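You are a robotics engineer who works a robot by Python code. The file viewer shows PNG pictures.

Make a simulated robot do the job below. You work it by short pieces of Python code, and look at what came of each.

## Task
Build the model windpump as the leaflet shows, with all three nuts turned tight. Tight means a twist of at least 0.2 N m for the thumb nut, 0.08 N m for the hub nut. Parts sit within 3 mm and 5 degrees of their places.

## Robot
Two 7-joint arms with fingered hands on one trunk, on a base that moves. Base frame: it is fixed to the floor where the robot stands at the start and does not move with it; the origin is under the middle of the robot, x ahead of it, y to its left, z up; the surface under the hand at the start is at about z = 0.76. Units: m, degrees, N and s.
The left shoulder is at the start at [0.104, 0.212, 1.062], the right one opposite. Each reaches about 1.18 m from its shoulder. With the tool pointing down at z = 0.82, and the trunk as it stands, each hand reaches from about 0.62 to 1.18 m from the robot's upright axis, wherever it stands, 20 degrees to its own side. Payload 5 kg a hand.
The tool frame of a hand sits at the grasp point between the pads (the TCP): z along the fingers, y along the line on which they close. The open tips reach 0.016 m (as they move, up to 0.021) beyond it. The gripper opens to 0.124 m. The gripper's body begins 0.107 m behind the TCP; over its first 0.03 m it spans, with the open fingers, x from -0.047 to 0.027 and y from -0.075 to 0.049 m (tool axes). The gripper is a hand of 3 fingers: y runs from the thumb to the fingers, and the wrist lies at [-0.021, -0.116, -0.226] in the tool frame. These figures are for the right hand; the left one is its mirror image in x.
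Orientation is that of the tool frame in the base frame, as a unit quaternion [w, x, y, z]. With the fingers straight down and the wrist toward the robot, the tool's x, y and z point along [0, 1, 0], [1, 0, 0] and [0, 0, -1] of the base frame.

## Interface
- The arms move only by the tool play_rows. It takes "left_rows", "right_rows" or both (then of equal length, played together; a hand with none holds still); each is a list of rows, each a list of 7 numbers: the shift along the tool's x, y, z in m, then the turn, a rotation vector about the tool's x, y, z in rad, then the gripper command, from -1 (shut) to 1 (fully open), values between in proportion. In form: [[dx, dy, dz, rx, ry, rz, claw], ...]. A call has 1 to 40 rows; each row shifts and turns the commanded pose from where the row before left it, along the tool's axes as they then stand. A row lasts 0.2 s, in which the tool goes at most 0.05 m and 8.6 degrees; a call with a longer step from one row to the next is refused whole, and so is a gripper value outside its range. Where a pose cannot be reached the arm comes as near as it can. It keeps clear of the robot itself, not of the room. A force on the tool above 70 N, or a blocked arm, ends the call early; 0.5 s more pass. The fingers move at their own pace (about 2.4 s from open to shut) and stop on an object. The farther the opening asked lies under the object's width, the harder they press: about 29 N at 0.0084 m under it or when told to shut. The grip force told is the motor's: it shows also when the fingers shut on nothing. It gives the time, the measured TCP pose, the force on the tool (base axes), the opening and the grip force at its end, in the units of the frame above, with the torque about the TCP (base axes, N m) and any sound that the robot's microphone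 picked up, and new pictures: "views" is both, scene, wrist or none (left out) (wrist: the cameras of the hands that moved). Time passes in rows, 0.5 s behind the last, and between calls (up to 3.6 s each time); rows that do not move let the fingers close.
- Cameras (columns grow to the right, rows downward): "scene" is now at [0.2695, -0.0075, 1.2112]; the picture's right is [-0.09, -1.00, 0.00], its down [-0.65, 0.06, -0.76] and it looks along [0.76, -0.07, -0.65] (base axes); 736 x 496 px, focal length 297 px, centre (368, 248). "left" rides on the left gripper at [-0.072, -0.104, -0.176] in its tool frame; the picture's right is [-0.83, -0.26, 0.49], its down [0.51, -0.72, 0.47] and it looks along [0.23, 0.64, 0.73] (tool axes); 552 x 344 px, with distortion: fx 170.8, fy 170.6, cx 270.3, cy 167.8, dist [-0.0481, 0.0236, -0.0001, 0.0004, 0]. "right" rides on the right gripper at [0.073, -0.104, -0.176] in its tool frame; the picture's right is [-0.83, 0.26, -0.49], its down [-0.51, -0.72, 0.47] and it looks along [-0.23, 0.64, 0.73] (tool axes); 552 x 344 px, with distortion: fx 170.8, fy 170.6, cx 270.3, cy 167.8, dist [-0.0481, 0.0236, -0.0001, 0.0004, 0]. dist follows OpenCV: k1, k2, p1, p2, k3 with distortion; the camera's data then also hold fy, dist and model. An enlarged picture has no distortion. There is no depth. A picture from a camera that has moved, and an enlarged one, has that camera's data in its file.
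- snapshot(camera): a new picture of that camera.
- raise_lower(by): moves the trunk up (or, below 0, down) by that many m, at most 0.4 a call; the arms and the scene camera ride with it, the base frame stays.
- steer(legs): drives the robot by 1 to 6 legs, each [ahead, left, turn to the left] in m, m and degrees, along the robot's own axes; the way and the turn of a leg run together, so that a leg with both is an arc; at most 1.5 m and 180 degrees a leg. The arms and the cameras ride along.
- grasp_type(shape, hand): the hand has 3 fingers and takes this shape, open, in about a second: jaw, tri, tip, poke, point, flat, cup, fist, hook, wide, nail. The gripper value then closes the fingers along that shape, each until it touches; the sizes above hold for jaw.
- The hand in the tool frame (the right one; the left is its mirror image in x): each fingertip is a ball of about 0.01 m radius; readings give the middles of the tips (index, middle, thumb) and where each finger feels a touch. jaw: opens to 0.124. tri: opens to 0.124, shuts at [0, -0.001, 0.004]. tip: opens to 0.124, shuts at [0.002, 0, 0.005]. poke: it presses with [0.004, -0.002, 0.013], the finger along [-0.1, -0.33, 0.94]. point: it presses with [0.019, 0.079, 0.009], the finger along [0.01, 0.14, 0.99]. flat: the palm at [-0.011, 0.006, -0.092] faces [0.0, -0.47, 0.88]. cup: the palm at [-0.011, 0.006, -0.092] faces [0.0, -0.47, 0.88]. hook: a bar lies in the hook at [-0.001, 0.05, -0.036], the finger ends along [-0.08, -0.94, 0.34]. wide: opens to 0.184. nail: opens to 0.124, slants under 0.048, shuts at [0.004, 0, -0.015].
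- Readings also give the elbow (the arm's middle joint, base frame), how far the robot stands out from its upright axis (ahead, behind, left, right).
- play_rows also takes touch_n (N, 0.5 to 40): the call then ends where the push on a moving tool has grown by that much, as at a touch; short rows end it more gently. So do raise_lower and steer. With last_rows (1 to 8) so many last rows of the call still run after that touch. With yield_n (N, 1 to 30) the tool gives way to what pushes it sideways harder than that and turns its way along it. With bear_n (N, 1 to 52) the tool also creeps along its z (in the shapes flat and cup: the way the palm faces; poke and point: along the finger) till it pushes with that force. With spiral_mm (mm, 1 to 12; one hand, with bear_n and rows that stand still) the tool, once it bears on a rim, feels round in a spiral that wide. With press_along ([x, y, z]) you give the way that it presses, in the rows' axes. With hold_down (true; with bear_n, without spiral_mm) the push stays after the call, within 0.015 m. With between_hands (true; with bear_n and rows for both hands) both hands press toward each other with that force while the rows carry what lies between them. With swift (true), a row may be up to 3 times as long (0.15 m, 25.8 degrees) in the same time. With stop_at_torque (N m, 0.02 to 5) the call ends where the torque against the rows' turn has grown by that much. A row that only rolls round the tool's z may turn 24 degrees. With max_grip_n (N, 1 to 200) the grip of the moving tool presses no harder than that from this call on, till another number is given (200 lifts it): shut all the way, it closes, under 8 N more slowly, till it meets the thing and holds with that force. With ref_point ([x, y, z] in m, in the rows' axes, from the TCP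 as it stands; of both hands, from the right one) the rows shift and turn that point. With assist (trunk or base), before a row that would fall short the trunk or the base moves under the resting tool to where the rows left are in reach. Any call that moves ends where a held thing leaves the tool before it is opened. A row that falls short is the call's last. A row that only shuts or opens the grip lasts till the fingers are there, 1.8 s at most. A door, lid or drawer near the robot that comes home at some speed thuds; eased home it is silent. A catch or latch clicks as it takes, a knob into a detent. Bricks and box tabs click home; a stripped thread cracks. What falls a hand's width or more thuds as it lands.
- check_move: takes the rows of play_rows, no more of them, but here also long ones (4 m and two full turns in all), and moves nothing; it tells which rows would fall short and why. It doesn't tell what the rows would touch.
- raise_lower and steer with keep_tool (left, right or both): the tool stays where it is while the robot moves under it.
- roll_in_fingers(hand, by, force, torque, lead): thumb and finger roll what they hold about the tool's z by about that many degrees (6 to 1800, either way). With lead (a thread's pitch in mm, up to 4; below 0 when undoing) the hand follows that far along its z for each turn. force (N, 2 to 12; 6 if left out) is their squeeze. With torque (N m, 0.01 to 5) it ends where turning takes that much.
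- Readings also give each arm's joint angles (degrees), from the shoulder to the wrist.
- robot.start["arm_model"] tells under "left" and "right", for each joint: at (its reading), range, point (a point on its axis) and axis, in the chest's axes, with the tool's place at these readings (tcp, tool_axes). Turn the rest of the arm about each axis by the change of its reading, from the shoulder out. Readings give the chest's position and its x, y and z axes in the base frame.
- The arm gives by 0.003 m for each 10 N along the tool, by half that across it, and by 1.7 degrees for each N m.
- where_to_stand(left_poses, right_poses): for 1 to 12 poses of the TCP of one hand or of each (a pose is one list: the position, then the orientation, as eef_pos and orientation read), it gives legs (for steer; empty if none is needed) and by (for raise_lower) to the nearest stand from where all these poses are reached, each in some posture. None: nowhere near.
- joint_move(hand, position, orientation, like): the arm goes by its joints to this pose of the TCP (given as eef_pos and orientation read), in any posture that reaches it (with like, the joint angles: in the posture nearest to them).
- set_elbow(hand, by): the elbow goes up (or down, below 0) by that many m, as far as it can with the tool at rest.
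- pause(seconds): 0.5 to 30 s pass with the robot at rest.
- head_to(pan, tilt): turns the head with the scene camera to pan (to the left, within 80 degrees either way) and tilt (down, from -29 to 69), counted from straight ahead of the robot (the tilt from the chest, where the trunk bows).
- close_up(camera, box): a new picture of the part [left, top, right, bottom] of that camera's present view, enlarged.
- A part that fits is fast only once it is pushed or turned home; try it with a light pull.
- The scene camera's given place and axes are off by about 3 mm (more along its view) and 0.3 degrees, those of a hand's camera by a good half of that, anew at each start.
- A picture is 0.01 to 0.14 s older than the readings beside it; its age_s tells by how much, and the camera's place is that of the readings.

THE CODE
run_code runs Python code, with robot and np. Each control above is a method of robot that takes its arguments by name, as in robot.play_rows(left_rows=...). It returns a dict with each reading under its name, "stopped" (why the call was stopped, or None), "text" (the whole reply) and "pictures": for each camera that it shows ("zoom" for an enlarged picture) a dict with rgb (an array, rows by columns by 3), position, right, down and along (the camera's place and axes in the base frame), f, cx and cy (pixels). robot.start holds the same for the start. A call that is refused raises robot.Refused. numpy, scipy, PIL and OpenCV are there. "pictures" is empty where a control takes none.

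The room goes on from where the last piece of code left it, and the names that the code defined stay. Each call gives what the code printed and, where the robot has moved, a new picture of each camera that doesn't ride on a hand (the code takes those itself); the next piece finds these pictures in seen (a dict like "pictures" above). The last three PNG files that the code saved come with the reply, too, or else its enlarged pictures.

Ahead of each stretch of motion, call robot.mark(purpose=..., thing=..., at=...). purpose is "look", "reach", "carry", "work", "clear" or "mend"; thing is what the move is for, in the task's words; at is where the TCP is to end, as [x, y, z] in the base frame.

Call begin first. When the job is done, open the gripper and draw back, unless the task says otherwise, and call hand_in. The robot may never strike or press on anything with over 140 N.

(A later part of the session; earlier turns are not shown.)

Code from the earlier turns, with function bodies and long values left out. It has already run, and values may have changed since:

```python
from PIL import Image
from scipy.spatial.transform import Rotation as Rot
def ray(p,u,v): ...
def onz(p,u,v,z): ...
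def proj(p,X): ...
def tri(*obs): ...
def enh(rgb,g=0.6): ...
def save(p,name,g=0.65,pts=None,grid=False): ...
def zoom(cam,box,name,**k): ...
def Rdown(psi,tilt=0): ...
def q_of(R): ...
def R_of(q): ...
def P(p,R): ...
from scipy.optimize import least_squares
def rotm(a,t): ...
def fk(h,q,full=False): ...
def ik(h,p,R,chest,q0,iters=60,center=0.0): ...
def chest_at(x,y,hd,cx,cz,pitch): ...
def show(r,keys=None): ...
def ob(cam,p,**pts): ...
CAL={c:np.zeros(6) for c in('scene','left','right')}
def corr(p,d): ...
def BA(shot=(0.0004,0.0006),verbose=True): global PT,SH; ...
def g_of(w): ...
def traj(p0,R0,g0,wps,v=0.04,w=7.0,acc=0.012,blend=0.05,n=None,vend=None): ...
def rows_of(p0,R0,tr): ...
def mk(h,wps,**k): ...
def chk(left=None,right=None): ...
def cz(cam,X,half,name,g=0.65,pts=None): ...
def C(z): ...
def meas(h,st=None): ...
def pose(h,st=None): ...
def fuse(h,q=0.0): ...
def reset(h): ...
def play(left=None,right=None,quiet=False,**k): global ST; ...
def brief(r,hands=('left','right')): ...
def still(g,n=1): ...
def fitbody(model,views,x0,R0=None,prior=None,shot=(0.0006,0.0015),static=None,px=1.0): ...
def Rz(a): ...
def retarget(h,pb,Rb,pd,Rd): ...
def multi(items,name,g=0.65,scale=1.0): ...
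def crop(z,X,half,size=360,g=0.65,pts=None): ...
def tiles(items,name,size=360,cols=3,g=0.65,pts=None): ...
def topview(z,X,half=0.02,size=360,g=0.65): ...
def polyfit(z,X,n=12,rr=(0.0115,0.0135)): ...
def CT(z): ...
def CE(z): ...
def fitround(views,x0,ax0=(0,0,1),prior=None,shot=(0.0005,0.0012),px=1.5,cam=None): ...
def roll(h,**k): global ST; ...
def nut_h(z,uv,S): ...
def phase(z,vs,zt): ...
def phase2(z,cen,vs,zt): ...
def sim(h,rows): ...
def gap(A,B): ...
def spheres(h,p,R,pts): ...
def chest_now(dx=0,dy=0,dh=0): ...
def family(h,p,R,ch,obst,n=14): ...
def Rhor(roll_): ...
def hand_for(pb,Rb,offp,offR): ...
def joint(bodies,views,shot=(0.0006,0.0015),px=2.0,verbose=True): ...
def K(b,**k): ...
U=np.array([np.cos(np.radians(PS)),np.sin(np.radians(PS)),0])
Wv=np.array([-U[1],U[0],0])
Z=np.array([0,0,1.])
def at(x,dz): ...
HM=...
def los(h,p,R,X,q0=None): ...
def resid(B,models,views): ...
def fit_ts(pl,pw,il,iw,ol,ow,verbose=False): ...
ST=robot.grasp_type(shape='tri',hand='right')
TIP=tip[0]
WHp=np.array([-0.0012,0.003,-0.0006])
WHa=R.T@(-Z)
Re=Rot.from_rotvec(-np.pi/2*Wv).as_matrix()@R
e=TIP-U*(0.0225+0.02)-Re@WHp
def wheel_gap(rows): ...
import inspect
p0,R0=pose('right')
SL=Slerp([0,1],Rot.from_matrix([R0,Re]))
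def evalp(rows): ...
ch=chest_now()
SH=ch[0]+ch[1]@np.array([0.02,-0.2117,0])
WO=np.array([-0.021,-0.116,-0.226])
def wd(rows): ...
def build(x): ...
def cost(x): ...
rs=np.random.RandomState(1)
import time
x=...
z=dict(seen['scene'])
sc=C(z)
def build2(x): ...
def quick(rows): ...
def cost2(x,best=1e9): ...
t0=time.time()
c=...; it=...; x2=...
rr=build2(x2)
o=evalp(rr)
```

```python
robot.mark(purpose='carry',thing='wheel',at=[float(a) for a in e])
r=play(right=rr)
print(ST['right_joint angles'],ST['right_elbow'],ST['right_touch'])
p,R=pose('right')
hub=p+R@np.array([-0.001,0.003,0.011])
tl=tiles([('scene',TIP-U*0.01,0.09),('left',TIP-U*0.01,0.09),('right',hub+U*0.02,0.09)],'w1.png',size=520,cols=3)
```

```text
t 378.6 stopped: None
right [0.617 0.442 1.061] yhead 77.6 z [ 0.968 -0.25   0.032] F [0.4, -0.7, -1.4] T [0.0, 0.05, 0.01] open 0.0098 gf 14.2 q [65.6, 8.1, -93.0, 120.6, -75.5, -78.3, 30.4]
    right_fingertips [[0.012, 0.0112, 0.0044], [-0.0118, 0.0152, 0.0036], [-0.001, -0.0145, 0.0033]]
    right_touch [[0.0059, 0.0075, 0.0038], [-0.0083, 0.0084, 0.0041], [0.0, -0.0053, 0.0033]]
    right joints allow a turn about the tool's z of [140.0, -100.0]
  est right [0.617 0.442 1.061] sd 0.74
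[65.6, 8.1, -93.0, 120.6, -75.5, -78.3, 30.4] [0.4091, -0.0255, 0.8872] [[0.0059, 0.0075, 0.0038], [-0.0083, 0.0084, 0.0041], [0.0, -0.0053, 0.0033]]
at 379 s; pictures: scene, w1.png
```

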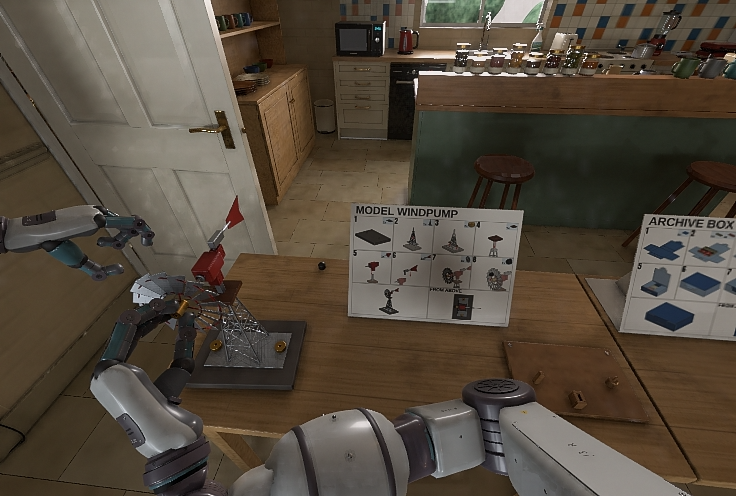

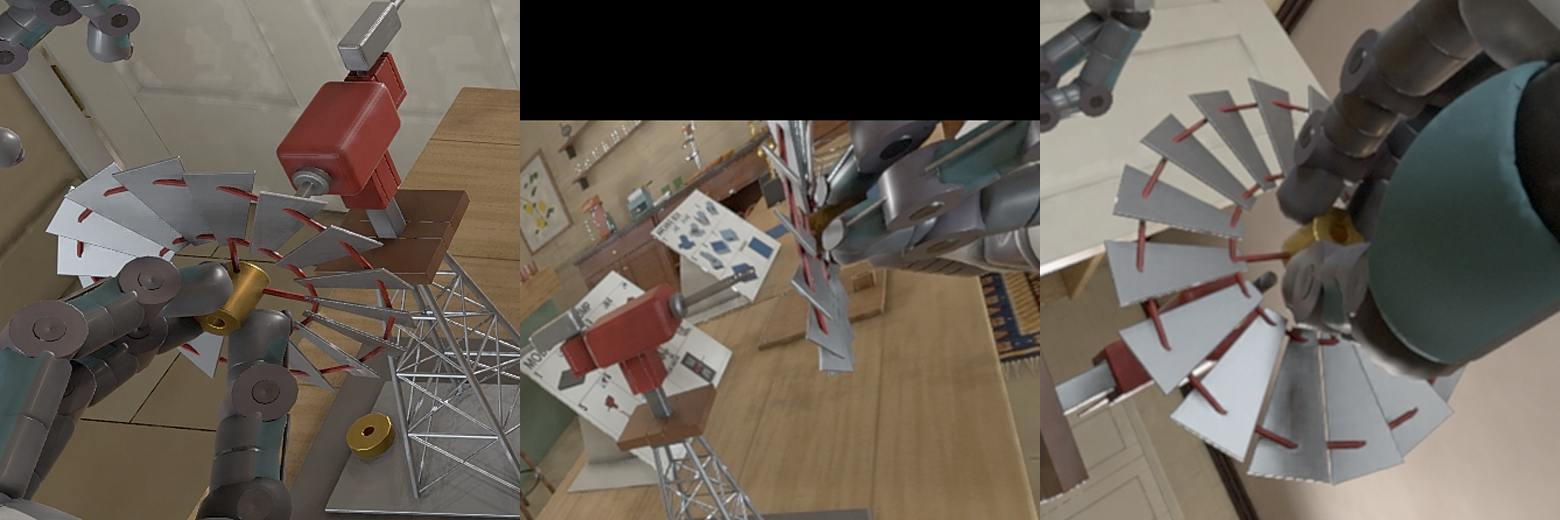

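```python
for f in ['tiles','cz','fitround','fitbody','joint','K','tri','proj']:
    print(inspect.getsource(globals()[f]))
print(HM)
zs=cz('scene',hub,34,'w2.png')
zr=cz('right',hub+U*0.01,85,'w3.png')
robot.snapshot(camera='left')
zl=cz('left',TIP-U*0.015+Z*0.0,70,'w4.png')
```

```text
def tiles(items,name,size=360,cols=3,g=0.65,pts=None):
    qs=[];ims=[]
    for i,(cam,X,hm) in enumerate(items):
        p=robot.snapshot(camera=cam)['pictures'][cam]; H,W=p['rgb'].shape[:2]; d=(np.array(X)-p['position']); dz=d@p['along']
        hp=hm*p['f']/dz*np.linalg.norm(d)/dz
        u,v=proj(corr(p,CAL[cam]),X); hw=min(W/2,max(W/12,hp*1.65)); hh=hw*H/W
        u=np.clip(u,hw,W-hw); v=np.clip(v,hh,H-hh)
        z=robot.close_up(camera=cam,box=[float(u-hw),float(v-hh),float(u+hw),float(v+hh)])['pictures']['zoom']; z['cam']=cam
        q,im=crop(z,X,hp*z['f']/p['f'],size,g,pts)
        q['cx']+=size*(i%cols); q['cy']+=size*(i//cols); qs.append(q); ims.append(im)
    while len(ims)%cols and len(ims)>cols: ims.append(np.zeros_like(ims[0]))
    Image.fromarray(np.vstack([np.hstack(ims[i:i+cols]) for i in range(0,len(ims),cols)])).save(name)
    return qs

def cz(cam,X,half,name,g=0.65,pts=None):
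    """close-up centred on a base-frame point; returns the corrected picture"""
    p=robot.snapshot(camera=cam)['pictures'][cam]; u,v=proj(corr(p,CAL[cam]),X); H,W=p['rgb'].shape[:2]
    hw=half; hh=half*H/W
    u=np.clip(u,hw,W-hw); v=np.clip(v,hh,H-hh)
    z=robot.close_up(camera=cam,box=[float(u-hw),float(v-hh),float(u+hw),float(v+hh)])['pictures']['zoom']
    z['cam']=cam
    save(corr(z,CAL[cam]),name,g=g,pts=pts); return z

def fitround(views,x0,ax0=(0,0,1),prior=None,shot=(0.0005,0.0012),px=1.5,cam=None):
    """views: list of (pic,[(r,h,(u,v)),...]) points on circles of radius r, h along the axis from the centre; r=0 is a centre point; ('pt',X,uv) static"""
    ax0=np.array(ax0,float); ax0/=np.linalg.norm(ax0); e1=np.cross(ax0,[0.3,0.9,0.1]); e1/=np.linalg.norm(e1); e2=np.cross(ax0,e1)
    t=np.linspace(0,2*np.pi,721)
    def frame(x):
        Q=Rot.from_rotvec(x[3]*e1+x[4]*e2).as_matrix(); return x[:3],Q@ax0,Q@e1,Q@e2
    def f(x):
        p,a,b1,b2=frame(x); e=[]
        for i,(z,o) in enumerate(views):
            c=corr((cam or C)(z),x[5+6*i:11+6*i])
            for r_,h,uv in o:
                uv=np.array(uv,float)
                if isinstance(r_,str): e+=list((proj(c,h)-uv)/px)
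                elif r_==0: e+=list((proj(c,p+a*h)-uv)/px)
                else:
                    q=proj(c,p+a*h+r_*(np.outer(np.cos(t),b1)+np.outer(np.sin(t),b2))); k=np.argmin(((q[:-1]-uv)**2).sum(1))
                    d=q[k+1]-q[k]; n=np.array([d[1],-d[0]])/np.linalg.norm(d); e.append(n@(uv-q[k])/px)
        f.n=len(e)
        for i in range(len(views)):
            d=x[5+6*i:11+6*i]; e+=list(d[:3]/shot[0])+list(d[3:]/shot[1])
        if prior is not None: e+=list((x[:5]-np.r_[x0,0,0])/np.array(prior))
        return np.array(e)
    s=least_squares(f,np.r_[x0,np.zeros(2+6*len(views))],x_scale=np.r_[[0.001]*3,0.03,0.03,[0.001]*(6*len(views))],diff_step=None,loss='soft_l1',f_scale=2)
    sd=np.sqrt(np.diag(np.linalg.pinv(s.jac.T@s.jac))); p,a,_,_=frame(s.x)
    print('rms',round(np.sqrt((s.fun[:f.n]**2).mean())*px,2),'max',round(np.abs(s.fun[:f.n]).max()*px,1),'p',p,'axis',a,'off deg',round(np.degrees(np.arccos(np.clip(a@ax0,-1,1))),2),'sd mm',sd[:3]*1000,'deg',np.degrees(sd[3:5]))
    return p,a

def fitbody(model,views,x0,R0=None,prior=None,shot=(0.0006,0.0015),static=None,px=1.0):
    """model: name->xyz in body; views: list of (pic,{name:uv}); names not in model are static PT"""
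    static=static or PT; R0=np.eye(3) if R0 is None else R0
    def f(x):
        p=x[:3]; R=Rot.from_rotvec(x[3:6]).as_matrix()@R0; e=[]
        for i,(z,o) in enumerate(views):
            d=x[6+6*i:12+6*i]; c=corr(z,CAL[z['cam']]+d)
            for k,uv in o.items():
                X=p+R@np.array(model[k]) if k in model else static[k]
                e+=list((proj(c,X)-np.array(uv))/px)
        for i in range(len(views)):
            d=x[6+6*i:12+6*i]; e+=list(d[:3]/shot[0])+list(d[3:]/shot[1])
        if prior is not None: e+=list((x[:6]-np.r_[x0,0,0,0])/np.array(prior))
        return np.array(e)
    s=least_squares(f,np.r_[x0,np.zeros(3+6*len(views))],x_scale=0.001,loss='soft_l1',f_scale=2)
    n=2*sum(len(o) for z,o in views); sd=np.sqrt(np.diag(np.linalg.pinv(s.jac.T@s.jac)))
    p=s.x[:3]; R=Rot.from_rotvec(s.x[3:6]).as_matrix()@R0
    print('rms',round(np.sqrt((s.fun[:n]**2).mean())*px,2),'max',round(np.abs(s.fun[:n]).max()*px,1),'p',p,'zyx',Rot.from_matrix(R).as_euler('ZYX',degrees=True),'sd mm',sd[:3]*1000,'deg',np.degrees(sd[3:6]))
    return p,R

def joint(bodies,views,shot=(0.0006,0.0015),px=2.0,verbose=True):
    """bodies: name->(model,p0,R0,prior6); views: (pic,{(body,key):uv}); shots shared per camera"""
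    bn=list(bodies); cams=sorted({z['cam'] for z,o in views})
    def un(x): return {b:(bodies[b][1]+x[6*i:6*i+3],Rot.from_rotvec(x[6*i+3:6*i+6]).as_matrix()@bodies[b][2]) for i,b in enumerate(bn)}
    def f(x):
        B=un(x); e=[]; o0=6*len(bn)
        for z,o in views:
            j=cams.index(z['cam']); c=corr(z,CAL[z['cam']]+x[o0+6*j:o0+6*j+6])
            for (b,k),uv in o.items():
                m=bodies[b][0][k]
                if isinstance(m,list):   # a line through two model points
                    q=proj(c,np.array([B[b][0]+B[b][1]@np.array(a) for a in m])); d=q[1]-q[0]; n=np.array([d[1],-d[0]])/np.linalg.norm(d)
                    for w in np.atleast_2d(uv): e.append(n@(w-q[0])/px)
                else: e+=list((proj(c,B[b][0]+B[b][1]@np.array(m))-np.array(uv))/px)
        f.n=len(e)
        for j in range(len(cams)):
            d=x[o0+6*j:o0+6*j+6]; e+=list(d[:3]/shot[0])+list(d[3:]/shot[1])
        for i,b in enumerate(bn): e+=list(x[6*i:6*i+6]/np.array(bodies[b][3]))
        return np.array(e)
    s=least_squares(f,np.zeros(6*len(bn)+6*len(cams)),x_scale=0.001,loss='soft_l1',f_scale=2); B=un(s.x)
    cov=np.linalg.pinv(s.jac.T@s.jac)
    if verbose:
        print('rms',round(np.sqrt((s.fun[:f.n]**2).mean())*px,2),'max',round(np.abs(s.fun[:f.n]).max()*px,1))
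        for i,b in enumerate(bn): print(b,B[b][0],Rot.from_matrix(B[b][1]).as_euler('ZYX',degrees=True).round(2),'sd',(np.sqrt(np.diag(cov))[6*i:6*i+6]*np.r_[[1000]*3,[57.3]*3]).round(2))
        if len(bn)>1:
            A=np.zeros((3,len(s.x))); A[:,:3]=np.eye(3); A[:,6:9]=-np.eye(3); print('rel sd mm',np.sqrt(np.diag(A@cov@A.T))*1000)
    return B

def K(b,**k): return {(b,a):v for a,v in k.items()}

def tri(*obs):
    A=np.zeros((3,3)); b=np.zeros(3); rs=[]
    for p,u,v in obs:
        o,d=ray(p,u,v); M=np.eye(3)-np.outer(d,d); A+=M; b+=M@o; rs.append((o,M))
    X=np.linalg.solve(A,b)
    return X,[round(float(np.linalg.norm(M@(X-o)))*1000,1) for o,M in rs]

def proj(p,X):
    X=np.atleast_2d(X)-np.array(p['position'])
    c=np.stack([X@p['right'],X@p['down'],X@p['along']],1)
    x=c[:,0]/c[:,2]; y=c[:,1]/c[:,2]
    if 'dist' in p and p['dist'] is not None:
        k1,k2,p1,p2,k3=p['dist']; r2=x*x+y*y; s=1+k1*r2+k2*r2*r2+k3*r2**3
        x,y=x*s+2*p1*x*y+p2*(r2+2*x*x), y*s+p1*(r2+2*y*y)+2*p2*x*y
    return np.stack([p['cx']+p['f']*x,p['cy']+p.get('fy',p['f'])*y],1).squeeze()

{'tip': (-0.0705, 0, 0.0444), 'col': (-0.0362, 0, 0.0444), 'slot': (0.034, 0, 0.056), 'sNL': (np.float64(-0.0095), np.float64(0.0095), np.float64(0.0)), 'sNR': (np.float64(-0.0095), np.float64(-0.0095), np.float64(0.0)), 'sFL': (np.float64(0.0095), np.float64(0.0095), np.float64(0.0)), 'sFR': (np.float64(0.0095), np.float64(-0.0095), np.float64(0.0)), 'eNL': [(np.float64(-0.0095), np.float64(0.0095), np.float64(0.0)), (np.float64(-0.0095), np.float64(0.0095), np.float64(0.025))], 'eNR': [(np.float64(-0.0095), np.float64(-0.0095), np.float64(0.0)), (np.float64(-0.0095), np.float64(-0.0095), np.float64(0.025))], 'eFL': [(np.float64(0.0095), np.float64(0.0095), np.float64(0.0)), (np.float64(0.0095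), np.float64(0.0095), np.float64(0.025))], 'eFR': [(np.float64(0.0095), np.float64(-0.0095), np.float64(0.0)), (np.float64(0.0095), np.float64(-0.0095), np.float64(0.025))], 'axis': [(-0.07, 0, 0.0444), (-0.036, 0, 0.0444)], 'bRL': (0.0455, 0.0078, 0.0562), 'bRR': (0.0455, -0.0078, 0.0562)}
at 379 s; pictures: w2.png, w3.png, w4.png
```

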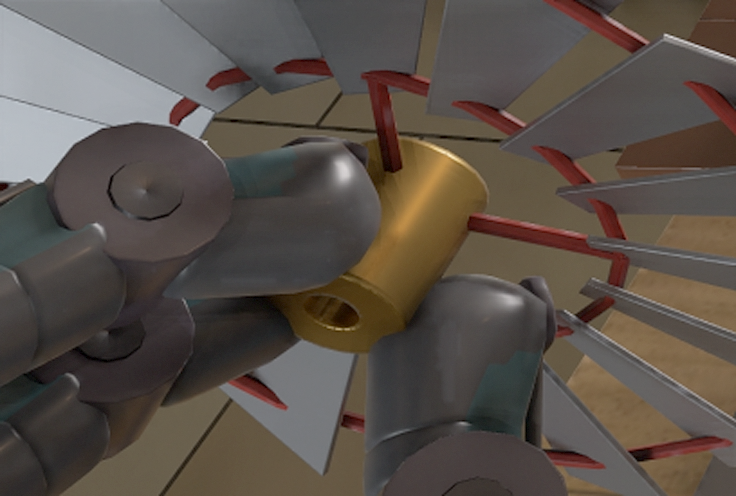

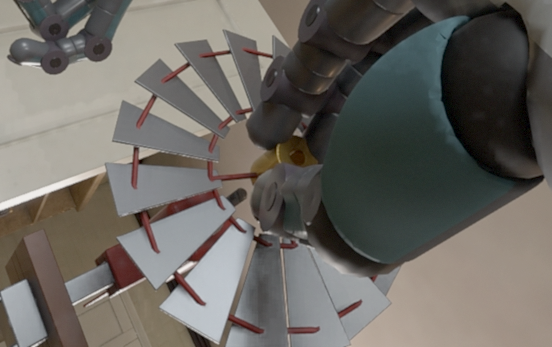

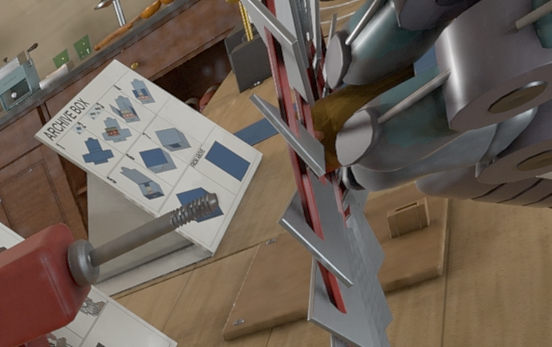

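```python
def wheelfit(views,p0,a0,s0=None,verbose=True,prior_len=True):
    """views: (pic,[(key,uv)]) keys: c0 bore centre; f front rim; b back rim; i inner ring; o outer ring; tip; col; sh (shaft axis line)"""
    a0=a0/np.linalg.norm(a0); e1=np.cross(a0,Z); e1/=np.linalg.norm(e1); e2=np.cross(a0,e1); t=np.linspace(0,2*np.pi,721)
    s0=s0 if s0 is not None else (TIP,U)
    cams=sorted({z['cam'] for z,o in views})
    def un(x):
        Q=Rot.from_rotvec(x[3]*e1+x[4]*e2).as_matrix(); Us=Rot.from_rotvec(x[8]*Z+x[9]*Wv).as_matrix()@s0[1]
        return p0+x[:3],Q@a0,Q@e1,Q@e2,s0[0]+x[5:8],Us,dict(f=(0.0095+x[10],0),b=(0.0095+x[10],0.0225+x[11]),i=(0.03+x[12],0.017+x[13]),o=(0.054+x[14],0.017+x[13]),bore=(0.0032+x[16],0)),0.0343+x[15]
    NP=17
    def f(x):
        p,a,b1,b2,tp,Us,D,Ls=un(x); er=[]
        for z,o in views:
            j=cams.index(z['cam']); c=corr(z,CAL[z['cam']]+x[NP+6*j:NP+6*j+6]); px=z.get('px',2.0)
            for k,uv in o:
                uv=np.array(uv,float)
                if k=='c0': er+=list((proj(c,p)-uv)/px)
                elif k=='tip': er+=list((proj(c,tp)-uv)/px)
                elif k=='col': er+=list((proj(c,tp+Us*Ls)-uv)/px)
                elif k in('sh','ax'):
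                    q=proj(c,np.array([tp,tp+Us*0.03] if k=='sh' else [p,p+a*0.02])); d=q[1]-q[0]; er.append(np.array([d[1],-d[0]])@(uv-q[0])/np.linalg.norm(d)/px)
                else:
                    r_,h=D[k]; q=proj(c,p+a*h+r_*(np.outer(np.cos(t),b1)+np.outer(np.sin(t),b2))); kk=np.argmin(((q[:-1]-uv)**2).sum(1))
                    d=q[kk+1]-q[kk]; er.append(np.array([d[1],-d[0]])@(uv-q[kk])/np.linalg.norm(d)/px)
        f.n=len(er)
        for j in range(len(cams)):
            d=x[NP+6*j:NP+6*j+6]; er+=list(d[:3]/0.0006)+list(d[3:]/0.0015)
        er+=list(x[:NP]/np.array([.01,.01,.01,.3,.3,.002,.002,.002,.035,.012,.0005,.001,.002,.001,.003,.001,.0005]))
        return np.array(er)
    s=least_squares(f,np.zeros(NP+6*len(cams)),x_scale=0.001,loss='soft_l1',f_scale=2)
    p,a,b1,b2,tp,Us,D,Ls=un(s.x); cov=np.linalg.pinv(s.jac.T@s.jac); sd=np.sqrt(np.diag(cov))
    A=np.zeros((3,len(s.x))); A[:,:3]=np.eye(3); A[:,5:8]=-np.eye(3)
    F=np.stack([U,Wv,Z]); back=p+a*D['b'][1]
    print('rms',np.sqrt((s.fun[:f.n]**2).mean()).round(2),'max',np.abs(s.fun[:f.n]).max().round(1),{k:np.round(np.array(v)*1000,1).tolist() for k,v in D.items()},'Ls',round(Ls*1000,1))
    print('hub',p.round(4),'axis head/pitch',np.degrees(np.arctan2(a[1],a[0])).round(1),np.degrees(np.arcsin(a[2])).round(1),'sd deg',np.degrees(sd[3:5]))
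    print('tip',tp.round(4),'head/pitch',np.degrees(np.arctan2(Us[1],Us[0])).round(1),np.degrees(np.arcsin(Us[2])).round(1),'sd deg',np.degrees(sd[8:10]))
    print('front-tip (U,W,Z) mm',F@(p-tp)*1000,'back-tip',F@(back-tp)*1000,'rel sd',np.sqrt(np.diag(F@A@cov@A.T@F.T))*1000)
    wheelfit.res=s.fun[:f.n]; wheelfit.cams={c:s.x[NP+6*j:NP+6*j+6] for j,c in enumerate(cams)}; wheelfit.D=D; wheelfit.Ls=Ls
    return p,a,tp,Us
def L(k,*uv): return [(k,a) for a in uv]
zs['px']=2.5; zr['px']=1.5; zl['px']=1.5
V=[(zs,L('c0',(333,311))+L('f',(404,325),(368,351),(330,349),(295,333),(385,293),(360,277))+L('b',(410,139),(450,150),(478,172),(489,200))+L('i',(370,77),(300,66),(230,77),(180,112),(490,115),(570,170),(612,215),(622,258),(590,315),(265,395),(352,421))),
   (zr,L('c0',(297,157))+L('i',(211,177),(213,143),(225,122),(243,112),(215,195),(240,227),(290,245))+L('o',(212,55),(257,52),(175,72),(147,110),(136,167),(149,232),(188,290),(246,325),(303,331),(350,309))+L('tip',(241,193))),
   (zl,L('o',(280,80),(293,125),(308,195),(330,280))+L('tip',(217,203))+L('col',(88,260)))]
wp,wa,tp,Us=wheelfit(V,p+R@WHp,R@WHa); print(wheelfit.res.round(1))
print('in tool',R.T@(wp-p),R.T@wa)
```

```text
rms 6.84 max 35.6 {'f': [9.2, 0.0], 'b': [9.2, 23.2], 'i': [30.4, 16.2], 'o': [59.8, 16.2], 'bore': [3.2, 0.0]} Ls 35.5
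hub [0.622 0.441 1.064] axis head/pitch -15.4 -2.1 sd deg [0.501 0.526]
tip [0.66  0.431 1.06 ] head/pitch -16.2 0.4 sd deg [1.828 0.628]
front-tip (U,W,Z) mm [-39.446  -0.545   3.748] back-tip [-16.233  -0.254   2.895] rel sd [0.764 0.715 0.964]
[ 0.4 -0.4 -0.8 -0.7  0.1 -0.5  0.   0.4 -0.6  0.3  0.2  0.8 -0.8  1.1  0.8 -1.   0.1  0.1  2.   0.4 -3.3 35.6 33.3 -0.2  1.5 -0.1 -0.3 -0.3 -1.4  0.6 -1.3 -1.9 -1.5 -0.5 -0.1 -0.1  0.1  0.9  0.8
 -0.6 -0.1  0.6  2.4 -0.3 -0.4 -1.7  0.6  2.8 -0.6  0.4  0.7  0.4]
in tool [-0.002  0.003  0.004] [ 0.033 -0.061  0.998]
at 379 s; pictures: none, as the robot has not moved
```

```python
V[0]=(zs,[(('o' if uv in[(265,395),(352,421)] else k),uv) for k,uv in V[0][1]]+L('o',(600,25),(715,105),(680,452),(575,460)))
wp,wa,tp,Us=wheelfit(V,wp,wa); print(wheelfit.res.round(1)); print(wheelfit.cams)
print('in tool',(R.T@(wp-p)).round(4),R.T@wa)
from PIL import ImageDraw
def overlay(z,name,wp,wa,tp,Us,scale=1,g=0.65):
    c=corr(z,CAL[z['cam']]+wheelfit.cams.get(z['cam'],0)); im=Image.fromarray((255*(z['rgb']/255.)**g).astype(np.uint8)); im=im.resize((im.width*scale,im.height*scale),Image.BICUBIC); d=ImageDraw.Draw(im)
    b1=np.cross(wa,Z); b1/=np.linalg.norm(b1); b2=np.cross(wa,b1); t=np.linspace(0,2*np.pi,48)
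    for k,(r_,h) in wheelfit.D.items():
        for u,v in (proj(c,wp+wa*h+r_*(np.outer(np.cos(t),b1)+np.outer(np.sin(t),b2)))+0.5)*scale: d.ellipse([u-1,v-1,u+1,v+1],fill=(0,255,0))
    for s_ in np.linspace(0,wheelfit.Ls,8):
        u,v=(proj(c,tp+Us*s_)+0.5)*scale; d.ellipse([u-1,v-1,u+1,v+1],fill=(255,255,0))
    pp,RR=pose('right')
    for f_ in ST['right_fingertips']:
        u,v=(proj(c,pp+RR@np.array(f_))+0.5)*scale; d.ellipse([u-3,v-3,u+3,v+3],outline=(255,0,255))
    im.save(name)
overlay(zs,'o1.png',wp,wa,tp,Us); overlay(zr,'o2.png',wp,wa,tp,Us,2); overlay(zl,'o3.png',wp,wa,tp,Us,2)
```

```text
rms 0.67 max 1.9 {'f': [9.5, 0.0], 'b': [9.5, 22.7], 'i': [29.9, 17.3], 'o': [59.4, 17.3], 'bore': [3.2, 0.0]} Ls 35.5
hub [0.62  0.442 1.063] axis head/pitch -17.2 -0.8 sd deg [0.274 0.29 ]
tip [0.66  0.431 1.06 ] head/pitch -16.1 0.3 sd deg [1.826 0.625]
front-tip (U,W,Z) mm [-41.96   -0.27    3.038] back-tip [-19.292  -0.687   2.734] rel sd [0.532 0.683 0.822]
[ 0.  -0.7 -0.9 -0.5  0.8  0.2  0.6  0.9 -0.6  0.6  0.1 -0.3 -1.3  0.2 -0.   0.4  0.1  0.   1.7  0.4 -0.6  0.9 -1.1 -0.3 -0.5  0.7 -0.1  0.1  0.1 -0.1 -0.1  0.2 -0.6  0.7 -0.7 -0.9 -0.5  0.3  0.4
 -0.3 -0.8  0.2  0.8  0.   0.3 -0.1  1.7 -0.3  1.9 -0.9 -0.5  0.1 -0.6  0.3  0.7  0.4]
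{'left': array([ 0.   ,  0.001,  0.   , -0.001,  0.   ,  0.001]), 'right': array([ 0.001, -0.   ,  0.   ,  0.   ,  0.001, -0.   ]), 'scene': array([ 0.   , -0.   ,  0.   ,  0.001,  0.001,  0.   ])}
in tool [-0.001  0.003  0.002] [-0.006 -0.064  0.998]
at 379 s; pictures: o1.png, o2.png, o3.png
```

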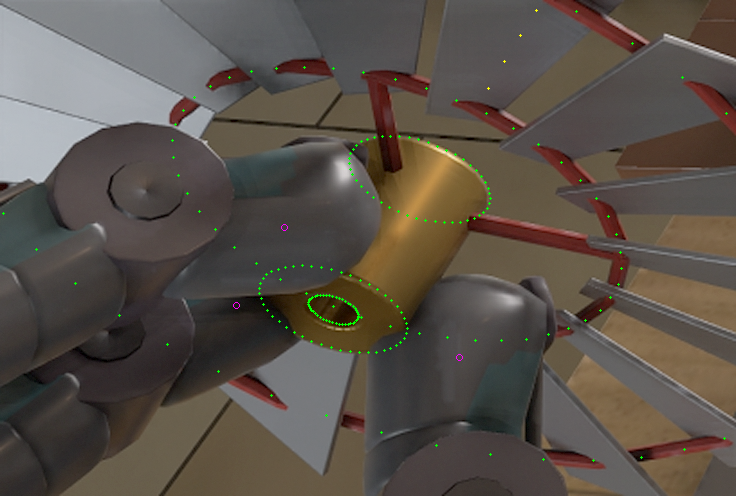

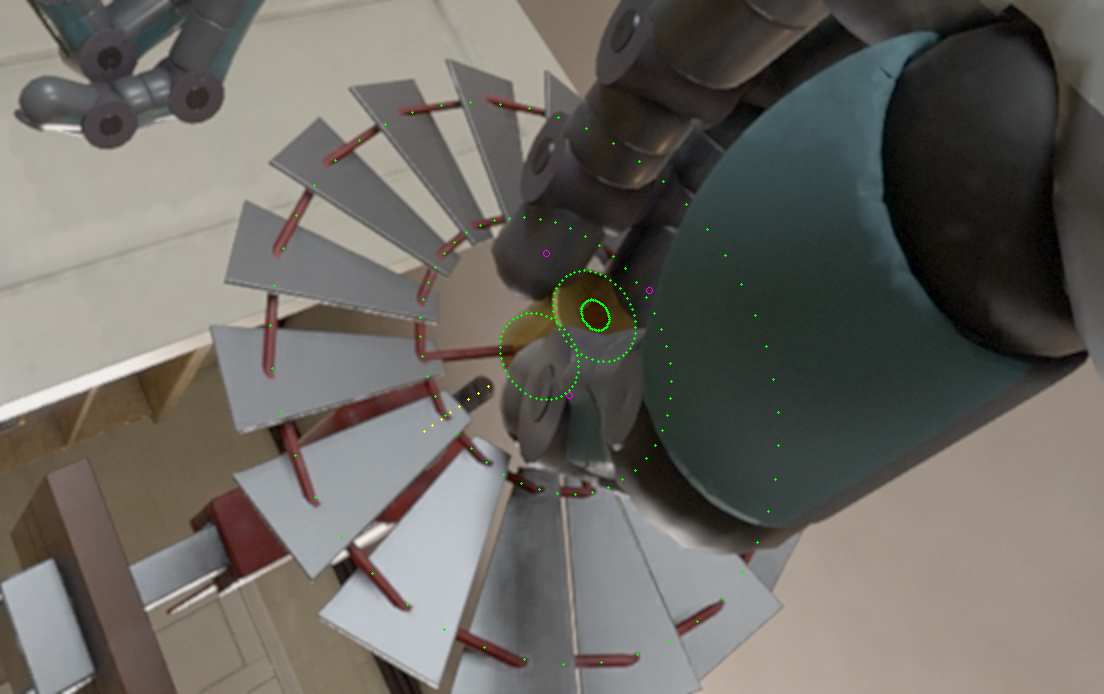

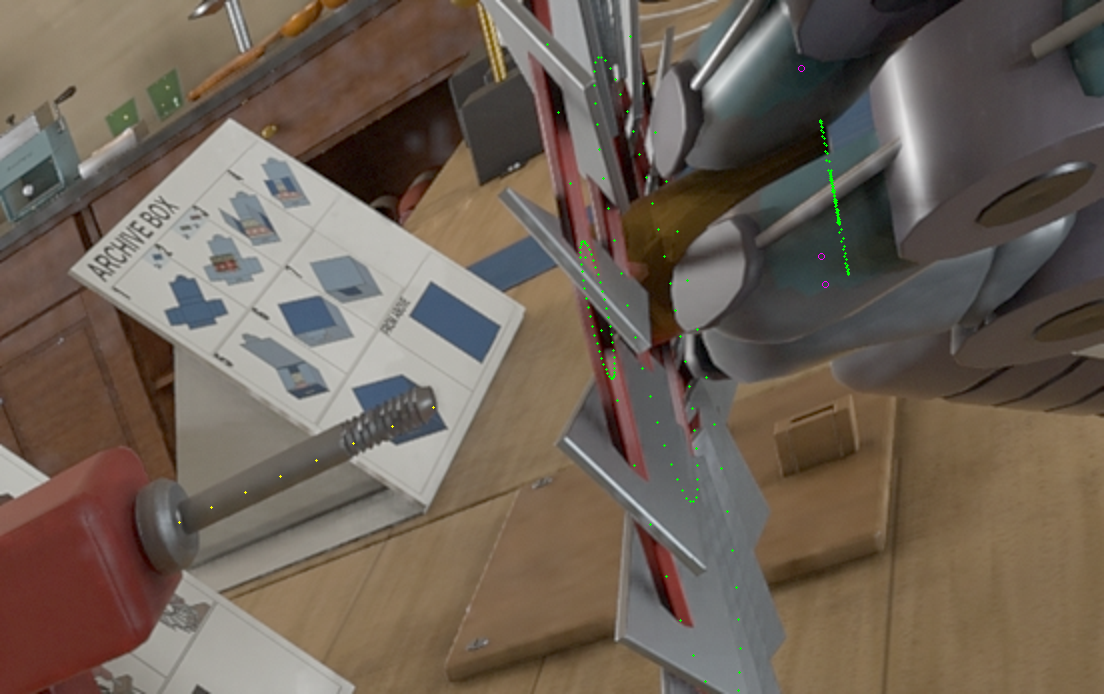

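```python
def align_R(a,b):
    v=np.cross(a,b); s=np.linalg.norm(v); return np.eye(3) if s<1e-9 else Rot.from_rotvec(v/s*np.arctan2(s,a@b)).as_matrix()
p,R=pose('right'); WHp=R.T@(wp-p); WHa=R.T@wa
back=wp+wa*0.0227; D=align_R(wa,U)
tgt=tp-U*0.004
pe=tgt+D@(p-back); Rn=D@R
robot.mark(purpose='carry',thing='wheel',at=[float(a) for a in pe+U*0.0385])
r=play(right=mk('right',[(pe,Rn)],v=0.006,acc=0.003))
p,R=pose('right'); hub=p+R@(WHp+WHa*0.011)
zs=cz('scene',hub+U*0.015,48,'w2.png')
zr=cz('right',hub+U*0.01,85,'w3.png')
zl=cz('left',tp,70,'w4.png')
overlay(zs,'o1.png',p+R@WHp,R@WHa,tp,Us,2); overlay(zr,'o2.png',p+R@WHp,R@WHa,tp,Us,2); overlay(zl,'o3.png',p+R@WHp,R@WHa,tp,Us,2)
```

```text
t 380.1 stopped: None
right [0.632 0.437 1.058] yhead 79.23 z [ 0.972 -0.23   0.039] F [-0.4, 0.2, -1.4] T [0.0, 0.02, -0.02] open 0.0098 gf 14.2 q [67.1, 9.5, -92.8, 120.1, -74.8, -77.0, 32.8]
    right_fingertips [[0.012, 0.0112, 0.0044], [-0.0118, 0.0152, 0.0036], [-0.001, -0.0145, 0.0033]]
    right_touch [[0.0056, 0.0074, 0.0038], [-0.0078, 0.008, 0.004], [-0.0006, -0.0066, 0.0029]]
    right joints allow a turn about the tool's z of [150.0, -110.0]
  est right [0.632 0.437 1.058] sd 0.56
at 380 s; pictures: scene, o1.png, o2.png, o3.png
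```

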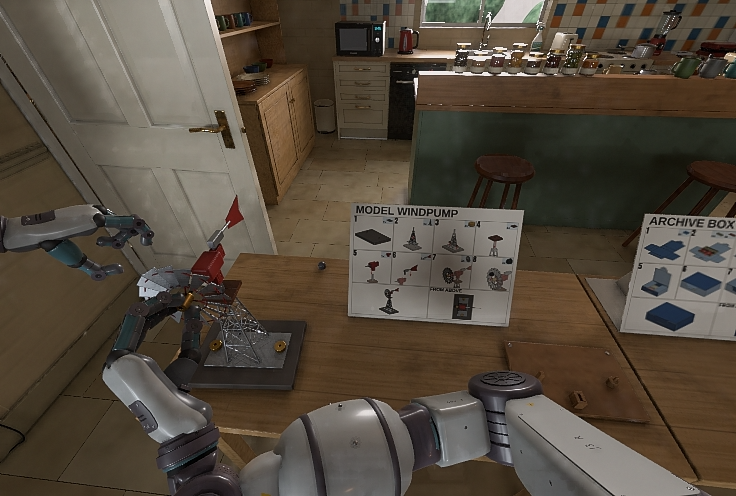

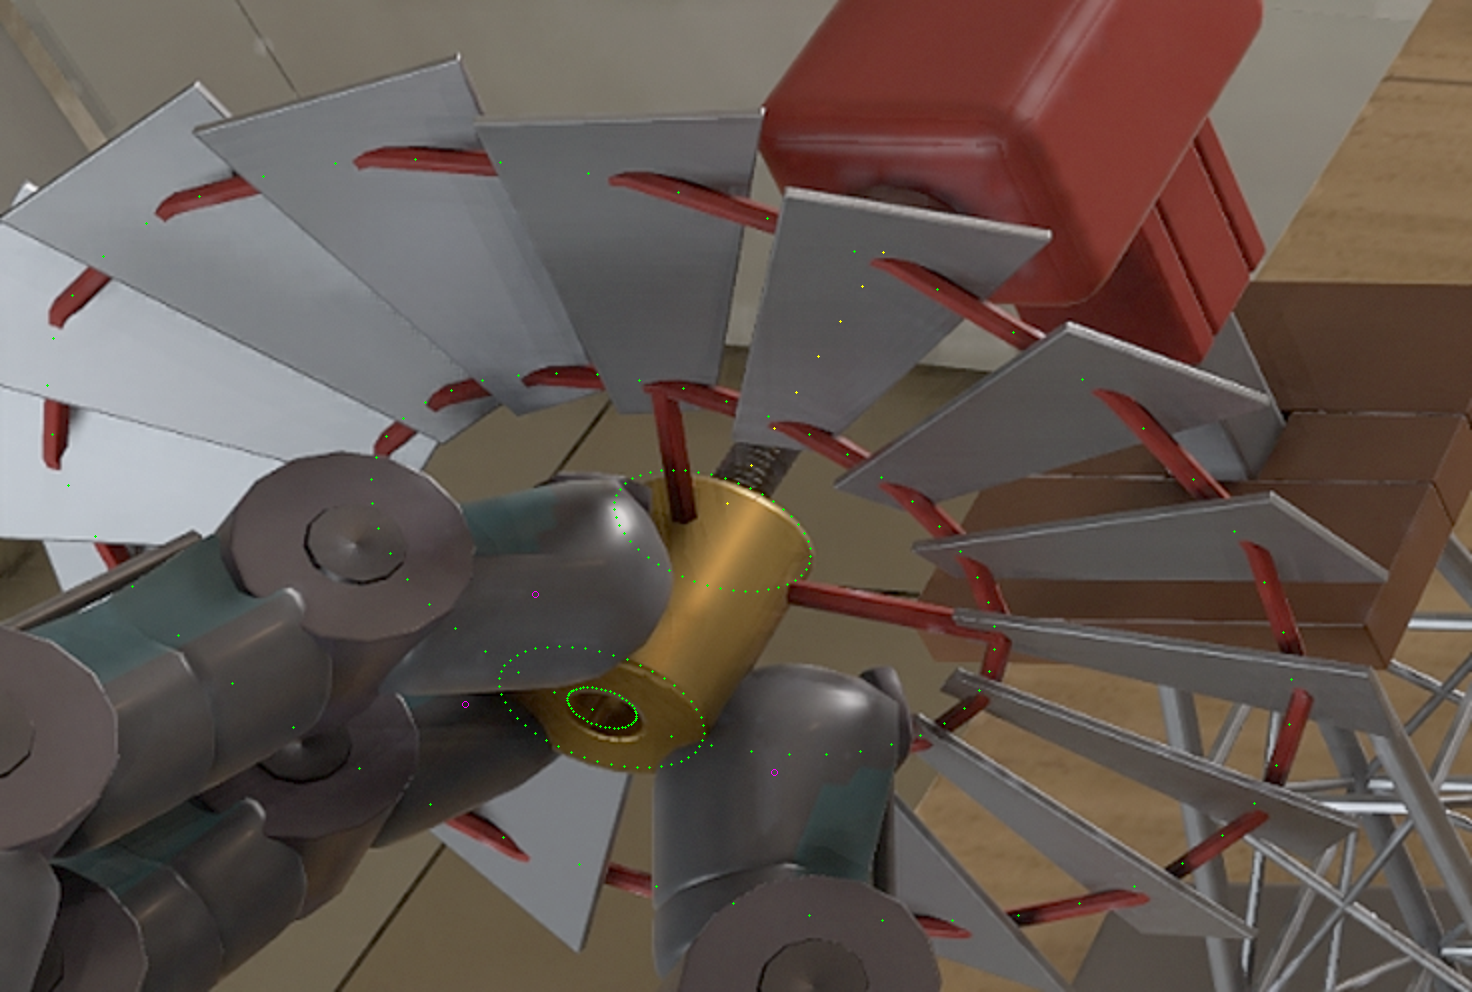

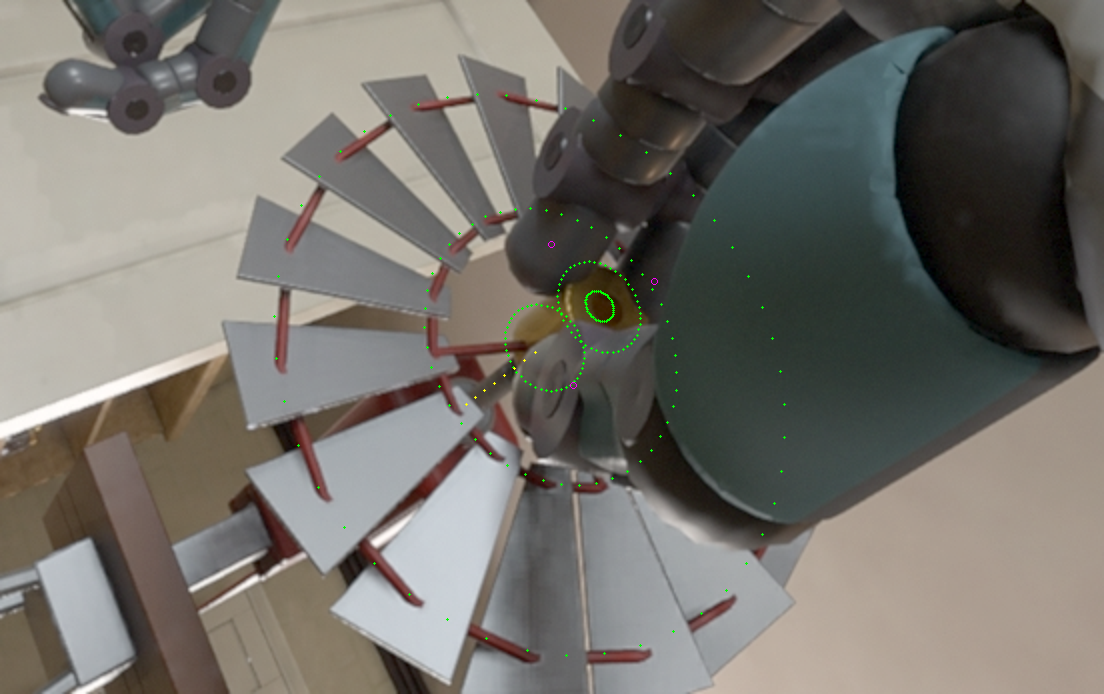

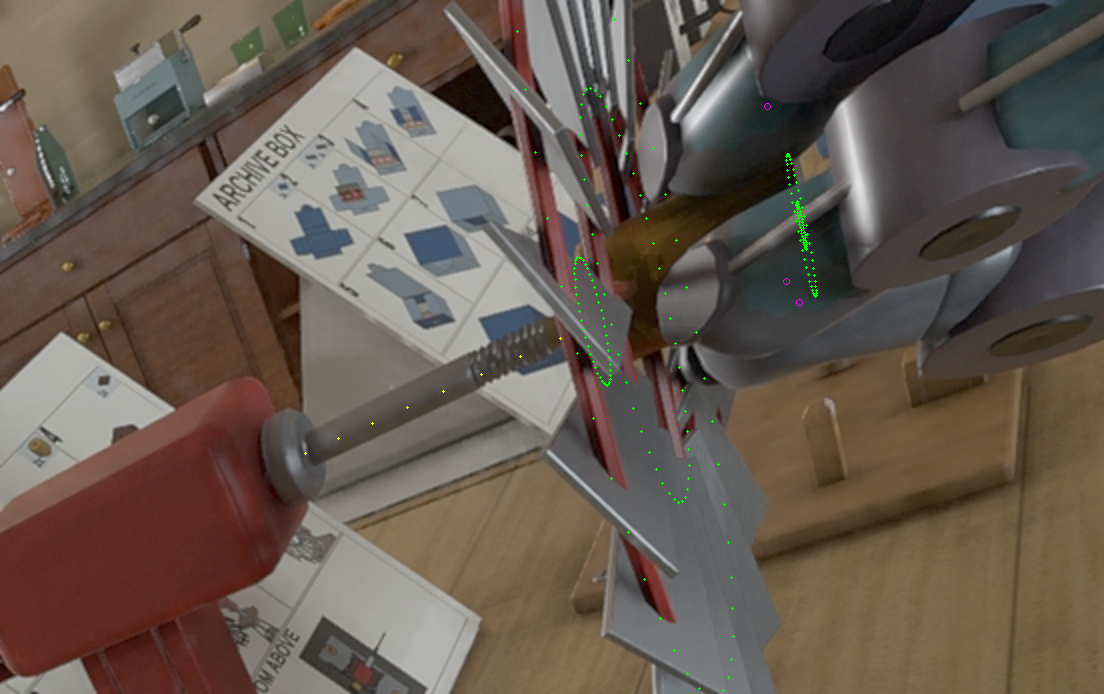

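```python
tl=tiles([('scene',tp-U*0.008,0.024),('left',tp-U*0.008,0.024),('right',tp-U*0.005,0.03)],'w1.png',size=600,cols=3,g=0.55)
print([ (q['cam'] if 'cam' in q else None) for q in tl])
```

```text
['scene', 'left', 'right']
at 380 s; pictures: w1.png
```

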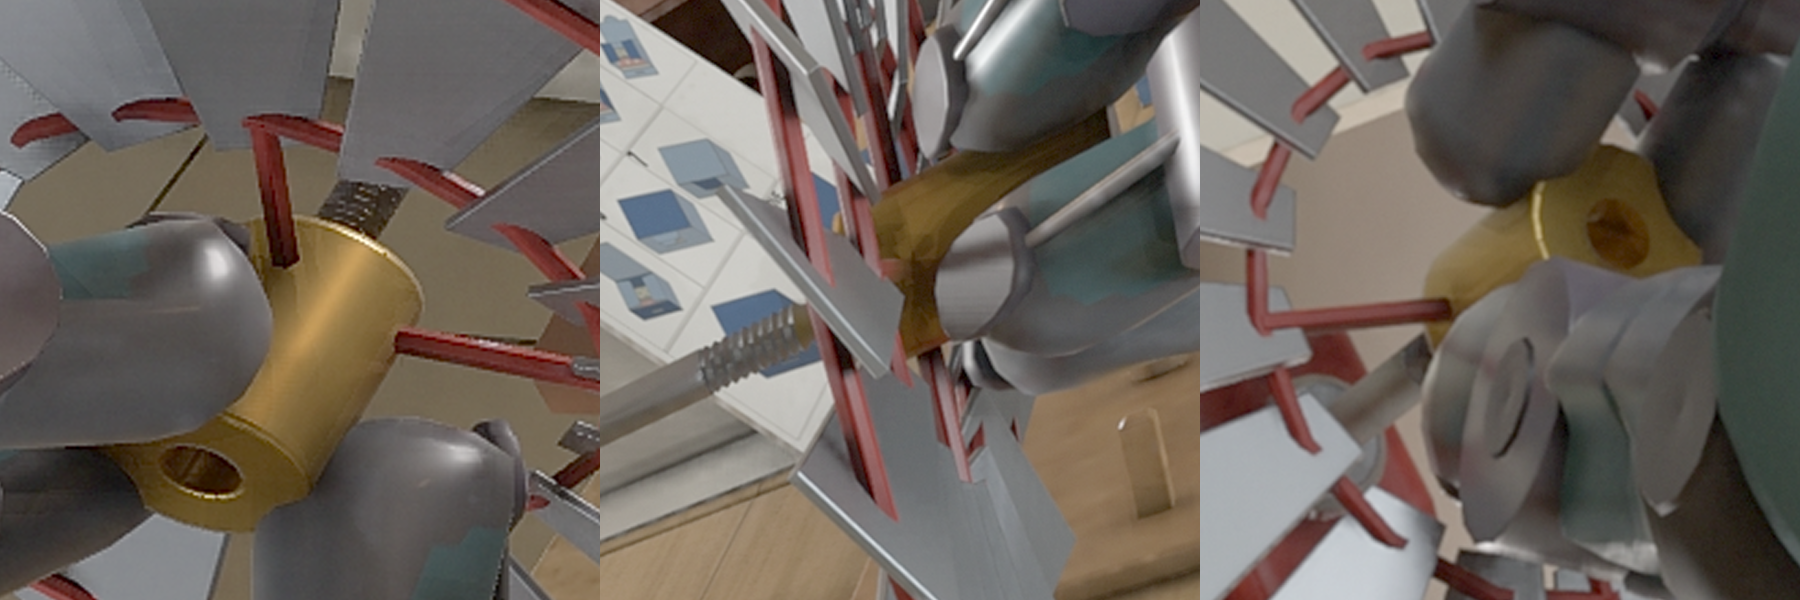

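```python
src=inspect.getsource(wheelfit).replace("                elif k in('sh','ax'):","""                elif k=='sil':
                    o_,d_=ray(c,*uv); n_=np.cross(d_,a); n_/=np.linalg.norm(n_); er.append((abs(n_@(o_-p))-D['f'][0])/np.linalg.norm(o_-p)*c['f']/px)
                elif k in('sh','ax'):""")
exec(src)
def H2(l): return [(k,(uv[0]/2-0.5,uv[1]/2-0.5)) for k,uv in l]
zs['px']=1.5; zr['px']=1.2; zl['px']=1.5
for q,px_ in zip(tl,(2.5,2.5,3)): q['px']=px_
V=[(zs,H2(L('i',(650,388),(560,377),(455,392),(392,440),(710,397),(820,440),(915,500),(985,585),(1000,640),(965,715))+L('o',(420,158),(205,194),(75,293),(55,430),(690,195),(955,298),(1155,440),(1277,600),(1290,735),(1215,842),(1080,907),(945,927),(490,840),(630,880)))),
 (tl[0],L('c0',(202,472))+L('f',(306,488),(250,531),(200,527),(150,506),(280,443),(240,418))+L('b',(300,217),(350,229),(395,260),(424,305))+L('sil',(400,352),(360,415))+L('sh',(347,226),(371,186))),
 (zr,H2(L('i',(434,352),(438,280),(462,238),(500,218),(450,395),(488,445),(540,482),(590,488))+L('o',(445,102),(530,102),(362,142),(305,218),(283,330),(312,458),(392,574),(505,644),(620,657),(713,611)))),
 (tl[2],L('c0',(1618,233))+L('f',(1536,200),(1540,250))+L('b',(1424,290),(1432,265))+L('sil',(1470,228),(1500,210))+L('sh',(1355,412),(1410,372))),
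 (zl,H2(L('col',(313,447))+L('sh',(400,407),(470,376),(545,337))+L('o',(513,30),(545,200),(580,390),(610,460),(655,595)))),
 (tl[1],L('sh',(610,411),(700,371),(790,332))+L('sil',(885,192),(950,158),(920,352),(945,342)))]
wp2,wa2,tp2,Us2=wheelfit(V,p+R@WHp,R@WHa,s0=(tp,U)); print(wheelfit.res.round(1))
```

```text
rms 0.74 max 2.3 {'f': [9.3, 0.0], 'b': [9.3, 22.6], 'i': [29.8, 17.5], 'o': [59.3, 17.5], 'bore': [3.2, 0.0]} Ls 34.2
hub [0.634 0.437 1.062] axis head/pitch -16.0 -0.3 sd deg [0.166 0.203]
tip [0.66  0.43  1.061] head/pitch -15.2 -0.0 sd deg [0.968 0.553]
front-tip (U,W,Z) mm [-26.554  -0.977   0.598] back-tip [-3.911 -0.922  0.46 ] rel sd [1.004 0.304 0.247]
[-1.7 -0.6  0.2 -0.5 -0.2 -0.2  0.3  0.1  0.2  0.1  0.7  1.1  1.4 -0.3  0.  -0.3 -0.9  0.3 -0.6 -1.7 -0.5  0.3  1.4 -1.3 -0.4 -1.8 -0.8  0.2  0.7 -0.1  1.   1.4 -0.2  0.5 -0.7  0.9  0.5 -0.  -0.2
 -0.1  0.7  0.7  1.2 -0.2  0.  -0.6  0.6 -0.2  0.1 -0.4  0.2  0.2  0.3 -0.   0.  -0.3  0.5 -0.8  0.1  0.2 -0.6  0.  -0.  -0.1 -0.3 -1.9 -0.  -0.3 -0.3 -0.6  0.7  1.1 -0.2  0.6 -0.8  2.3 -0.9 -0.3
 -1.4 -0.8  0.2 -0.2  0.1 -0.4 -0.1]
at 380 s; pictures: none, as the robot has not moved
```

```python
Us=np.array([np.cos(np.radians(-15.6)),np.sin(np.radians(-15.6)),0.0])
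p,R=pose('right'); WHp=R.T@(wp2-p); WHa=R.T@wa2; tp=tp2; pin0=p.copy()
corr_=Wv*0.00095-Z*0.0005
ds=np.cumsum([0.0013]*2+[0.00055]*7+[0.0012,0.002]+[0.0024]*9+[0.002,0.0012]+[0.0006]*5)
tr=[(p+corr_*min(1,(i+1)/2)+Us*d,R,-1) for i,d in enumerate(ds)]; print(len(tr),ds[-1])
robot.mark(purpose='carry',thing='wheel',at=[float(a) for a in tr[-1][0]])
r=play(right=rows_of(p,R,tr),touch_n=2.0)
p,R=pose('right'); print('moved',np.stack([U,Wv,Z])@(p-pin0)*1000)
tl=tiles([('scene',tp+U*0.005,0.045),('left',tp+U*0.015,0.04),('right',tp+U*0.01,0.05)],'w1.png',size=600,cols=3,g=0.55)
```

```text
27 0.03745000000000001
t 385.7 stopped: None
right [0.668 0.428 1.055] yhead 79.07 z [ 0.972 -0.233  0.039] F [0.2, -0.9, 0.2] T [0.03, -0.01, -0.04] open 0.0097 gf 9.8 q [68.6, 10.6, -90.6, 117.5, -73.2, -74.7, 36.0]
    right_fingertips [[0.012, 0.0112, 0.0044], [-0.0108, 0.0146, 0.0049], [-0.0002, -0.0134, 0.0022]]
    right_touch [[0.0059, 0.0069, 0.004], [-0.008, 0.0093, 0.0036], [0.0011, -0.0062, 0.0037]]
    right joints allow a turn about the tool's z of [160.0, -180.0]
  est right [0.669 0.428 1.056] sd 0.49
moved [37.428  1.298 -1.389]
at 386 s; pictures: scene, w1.png
```

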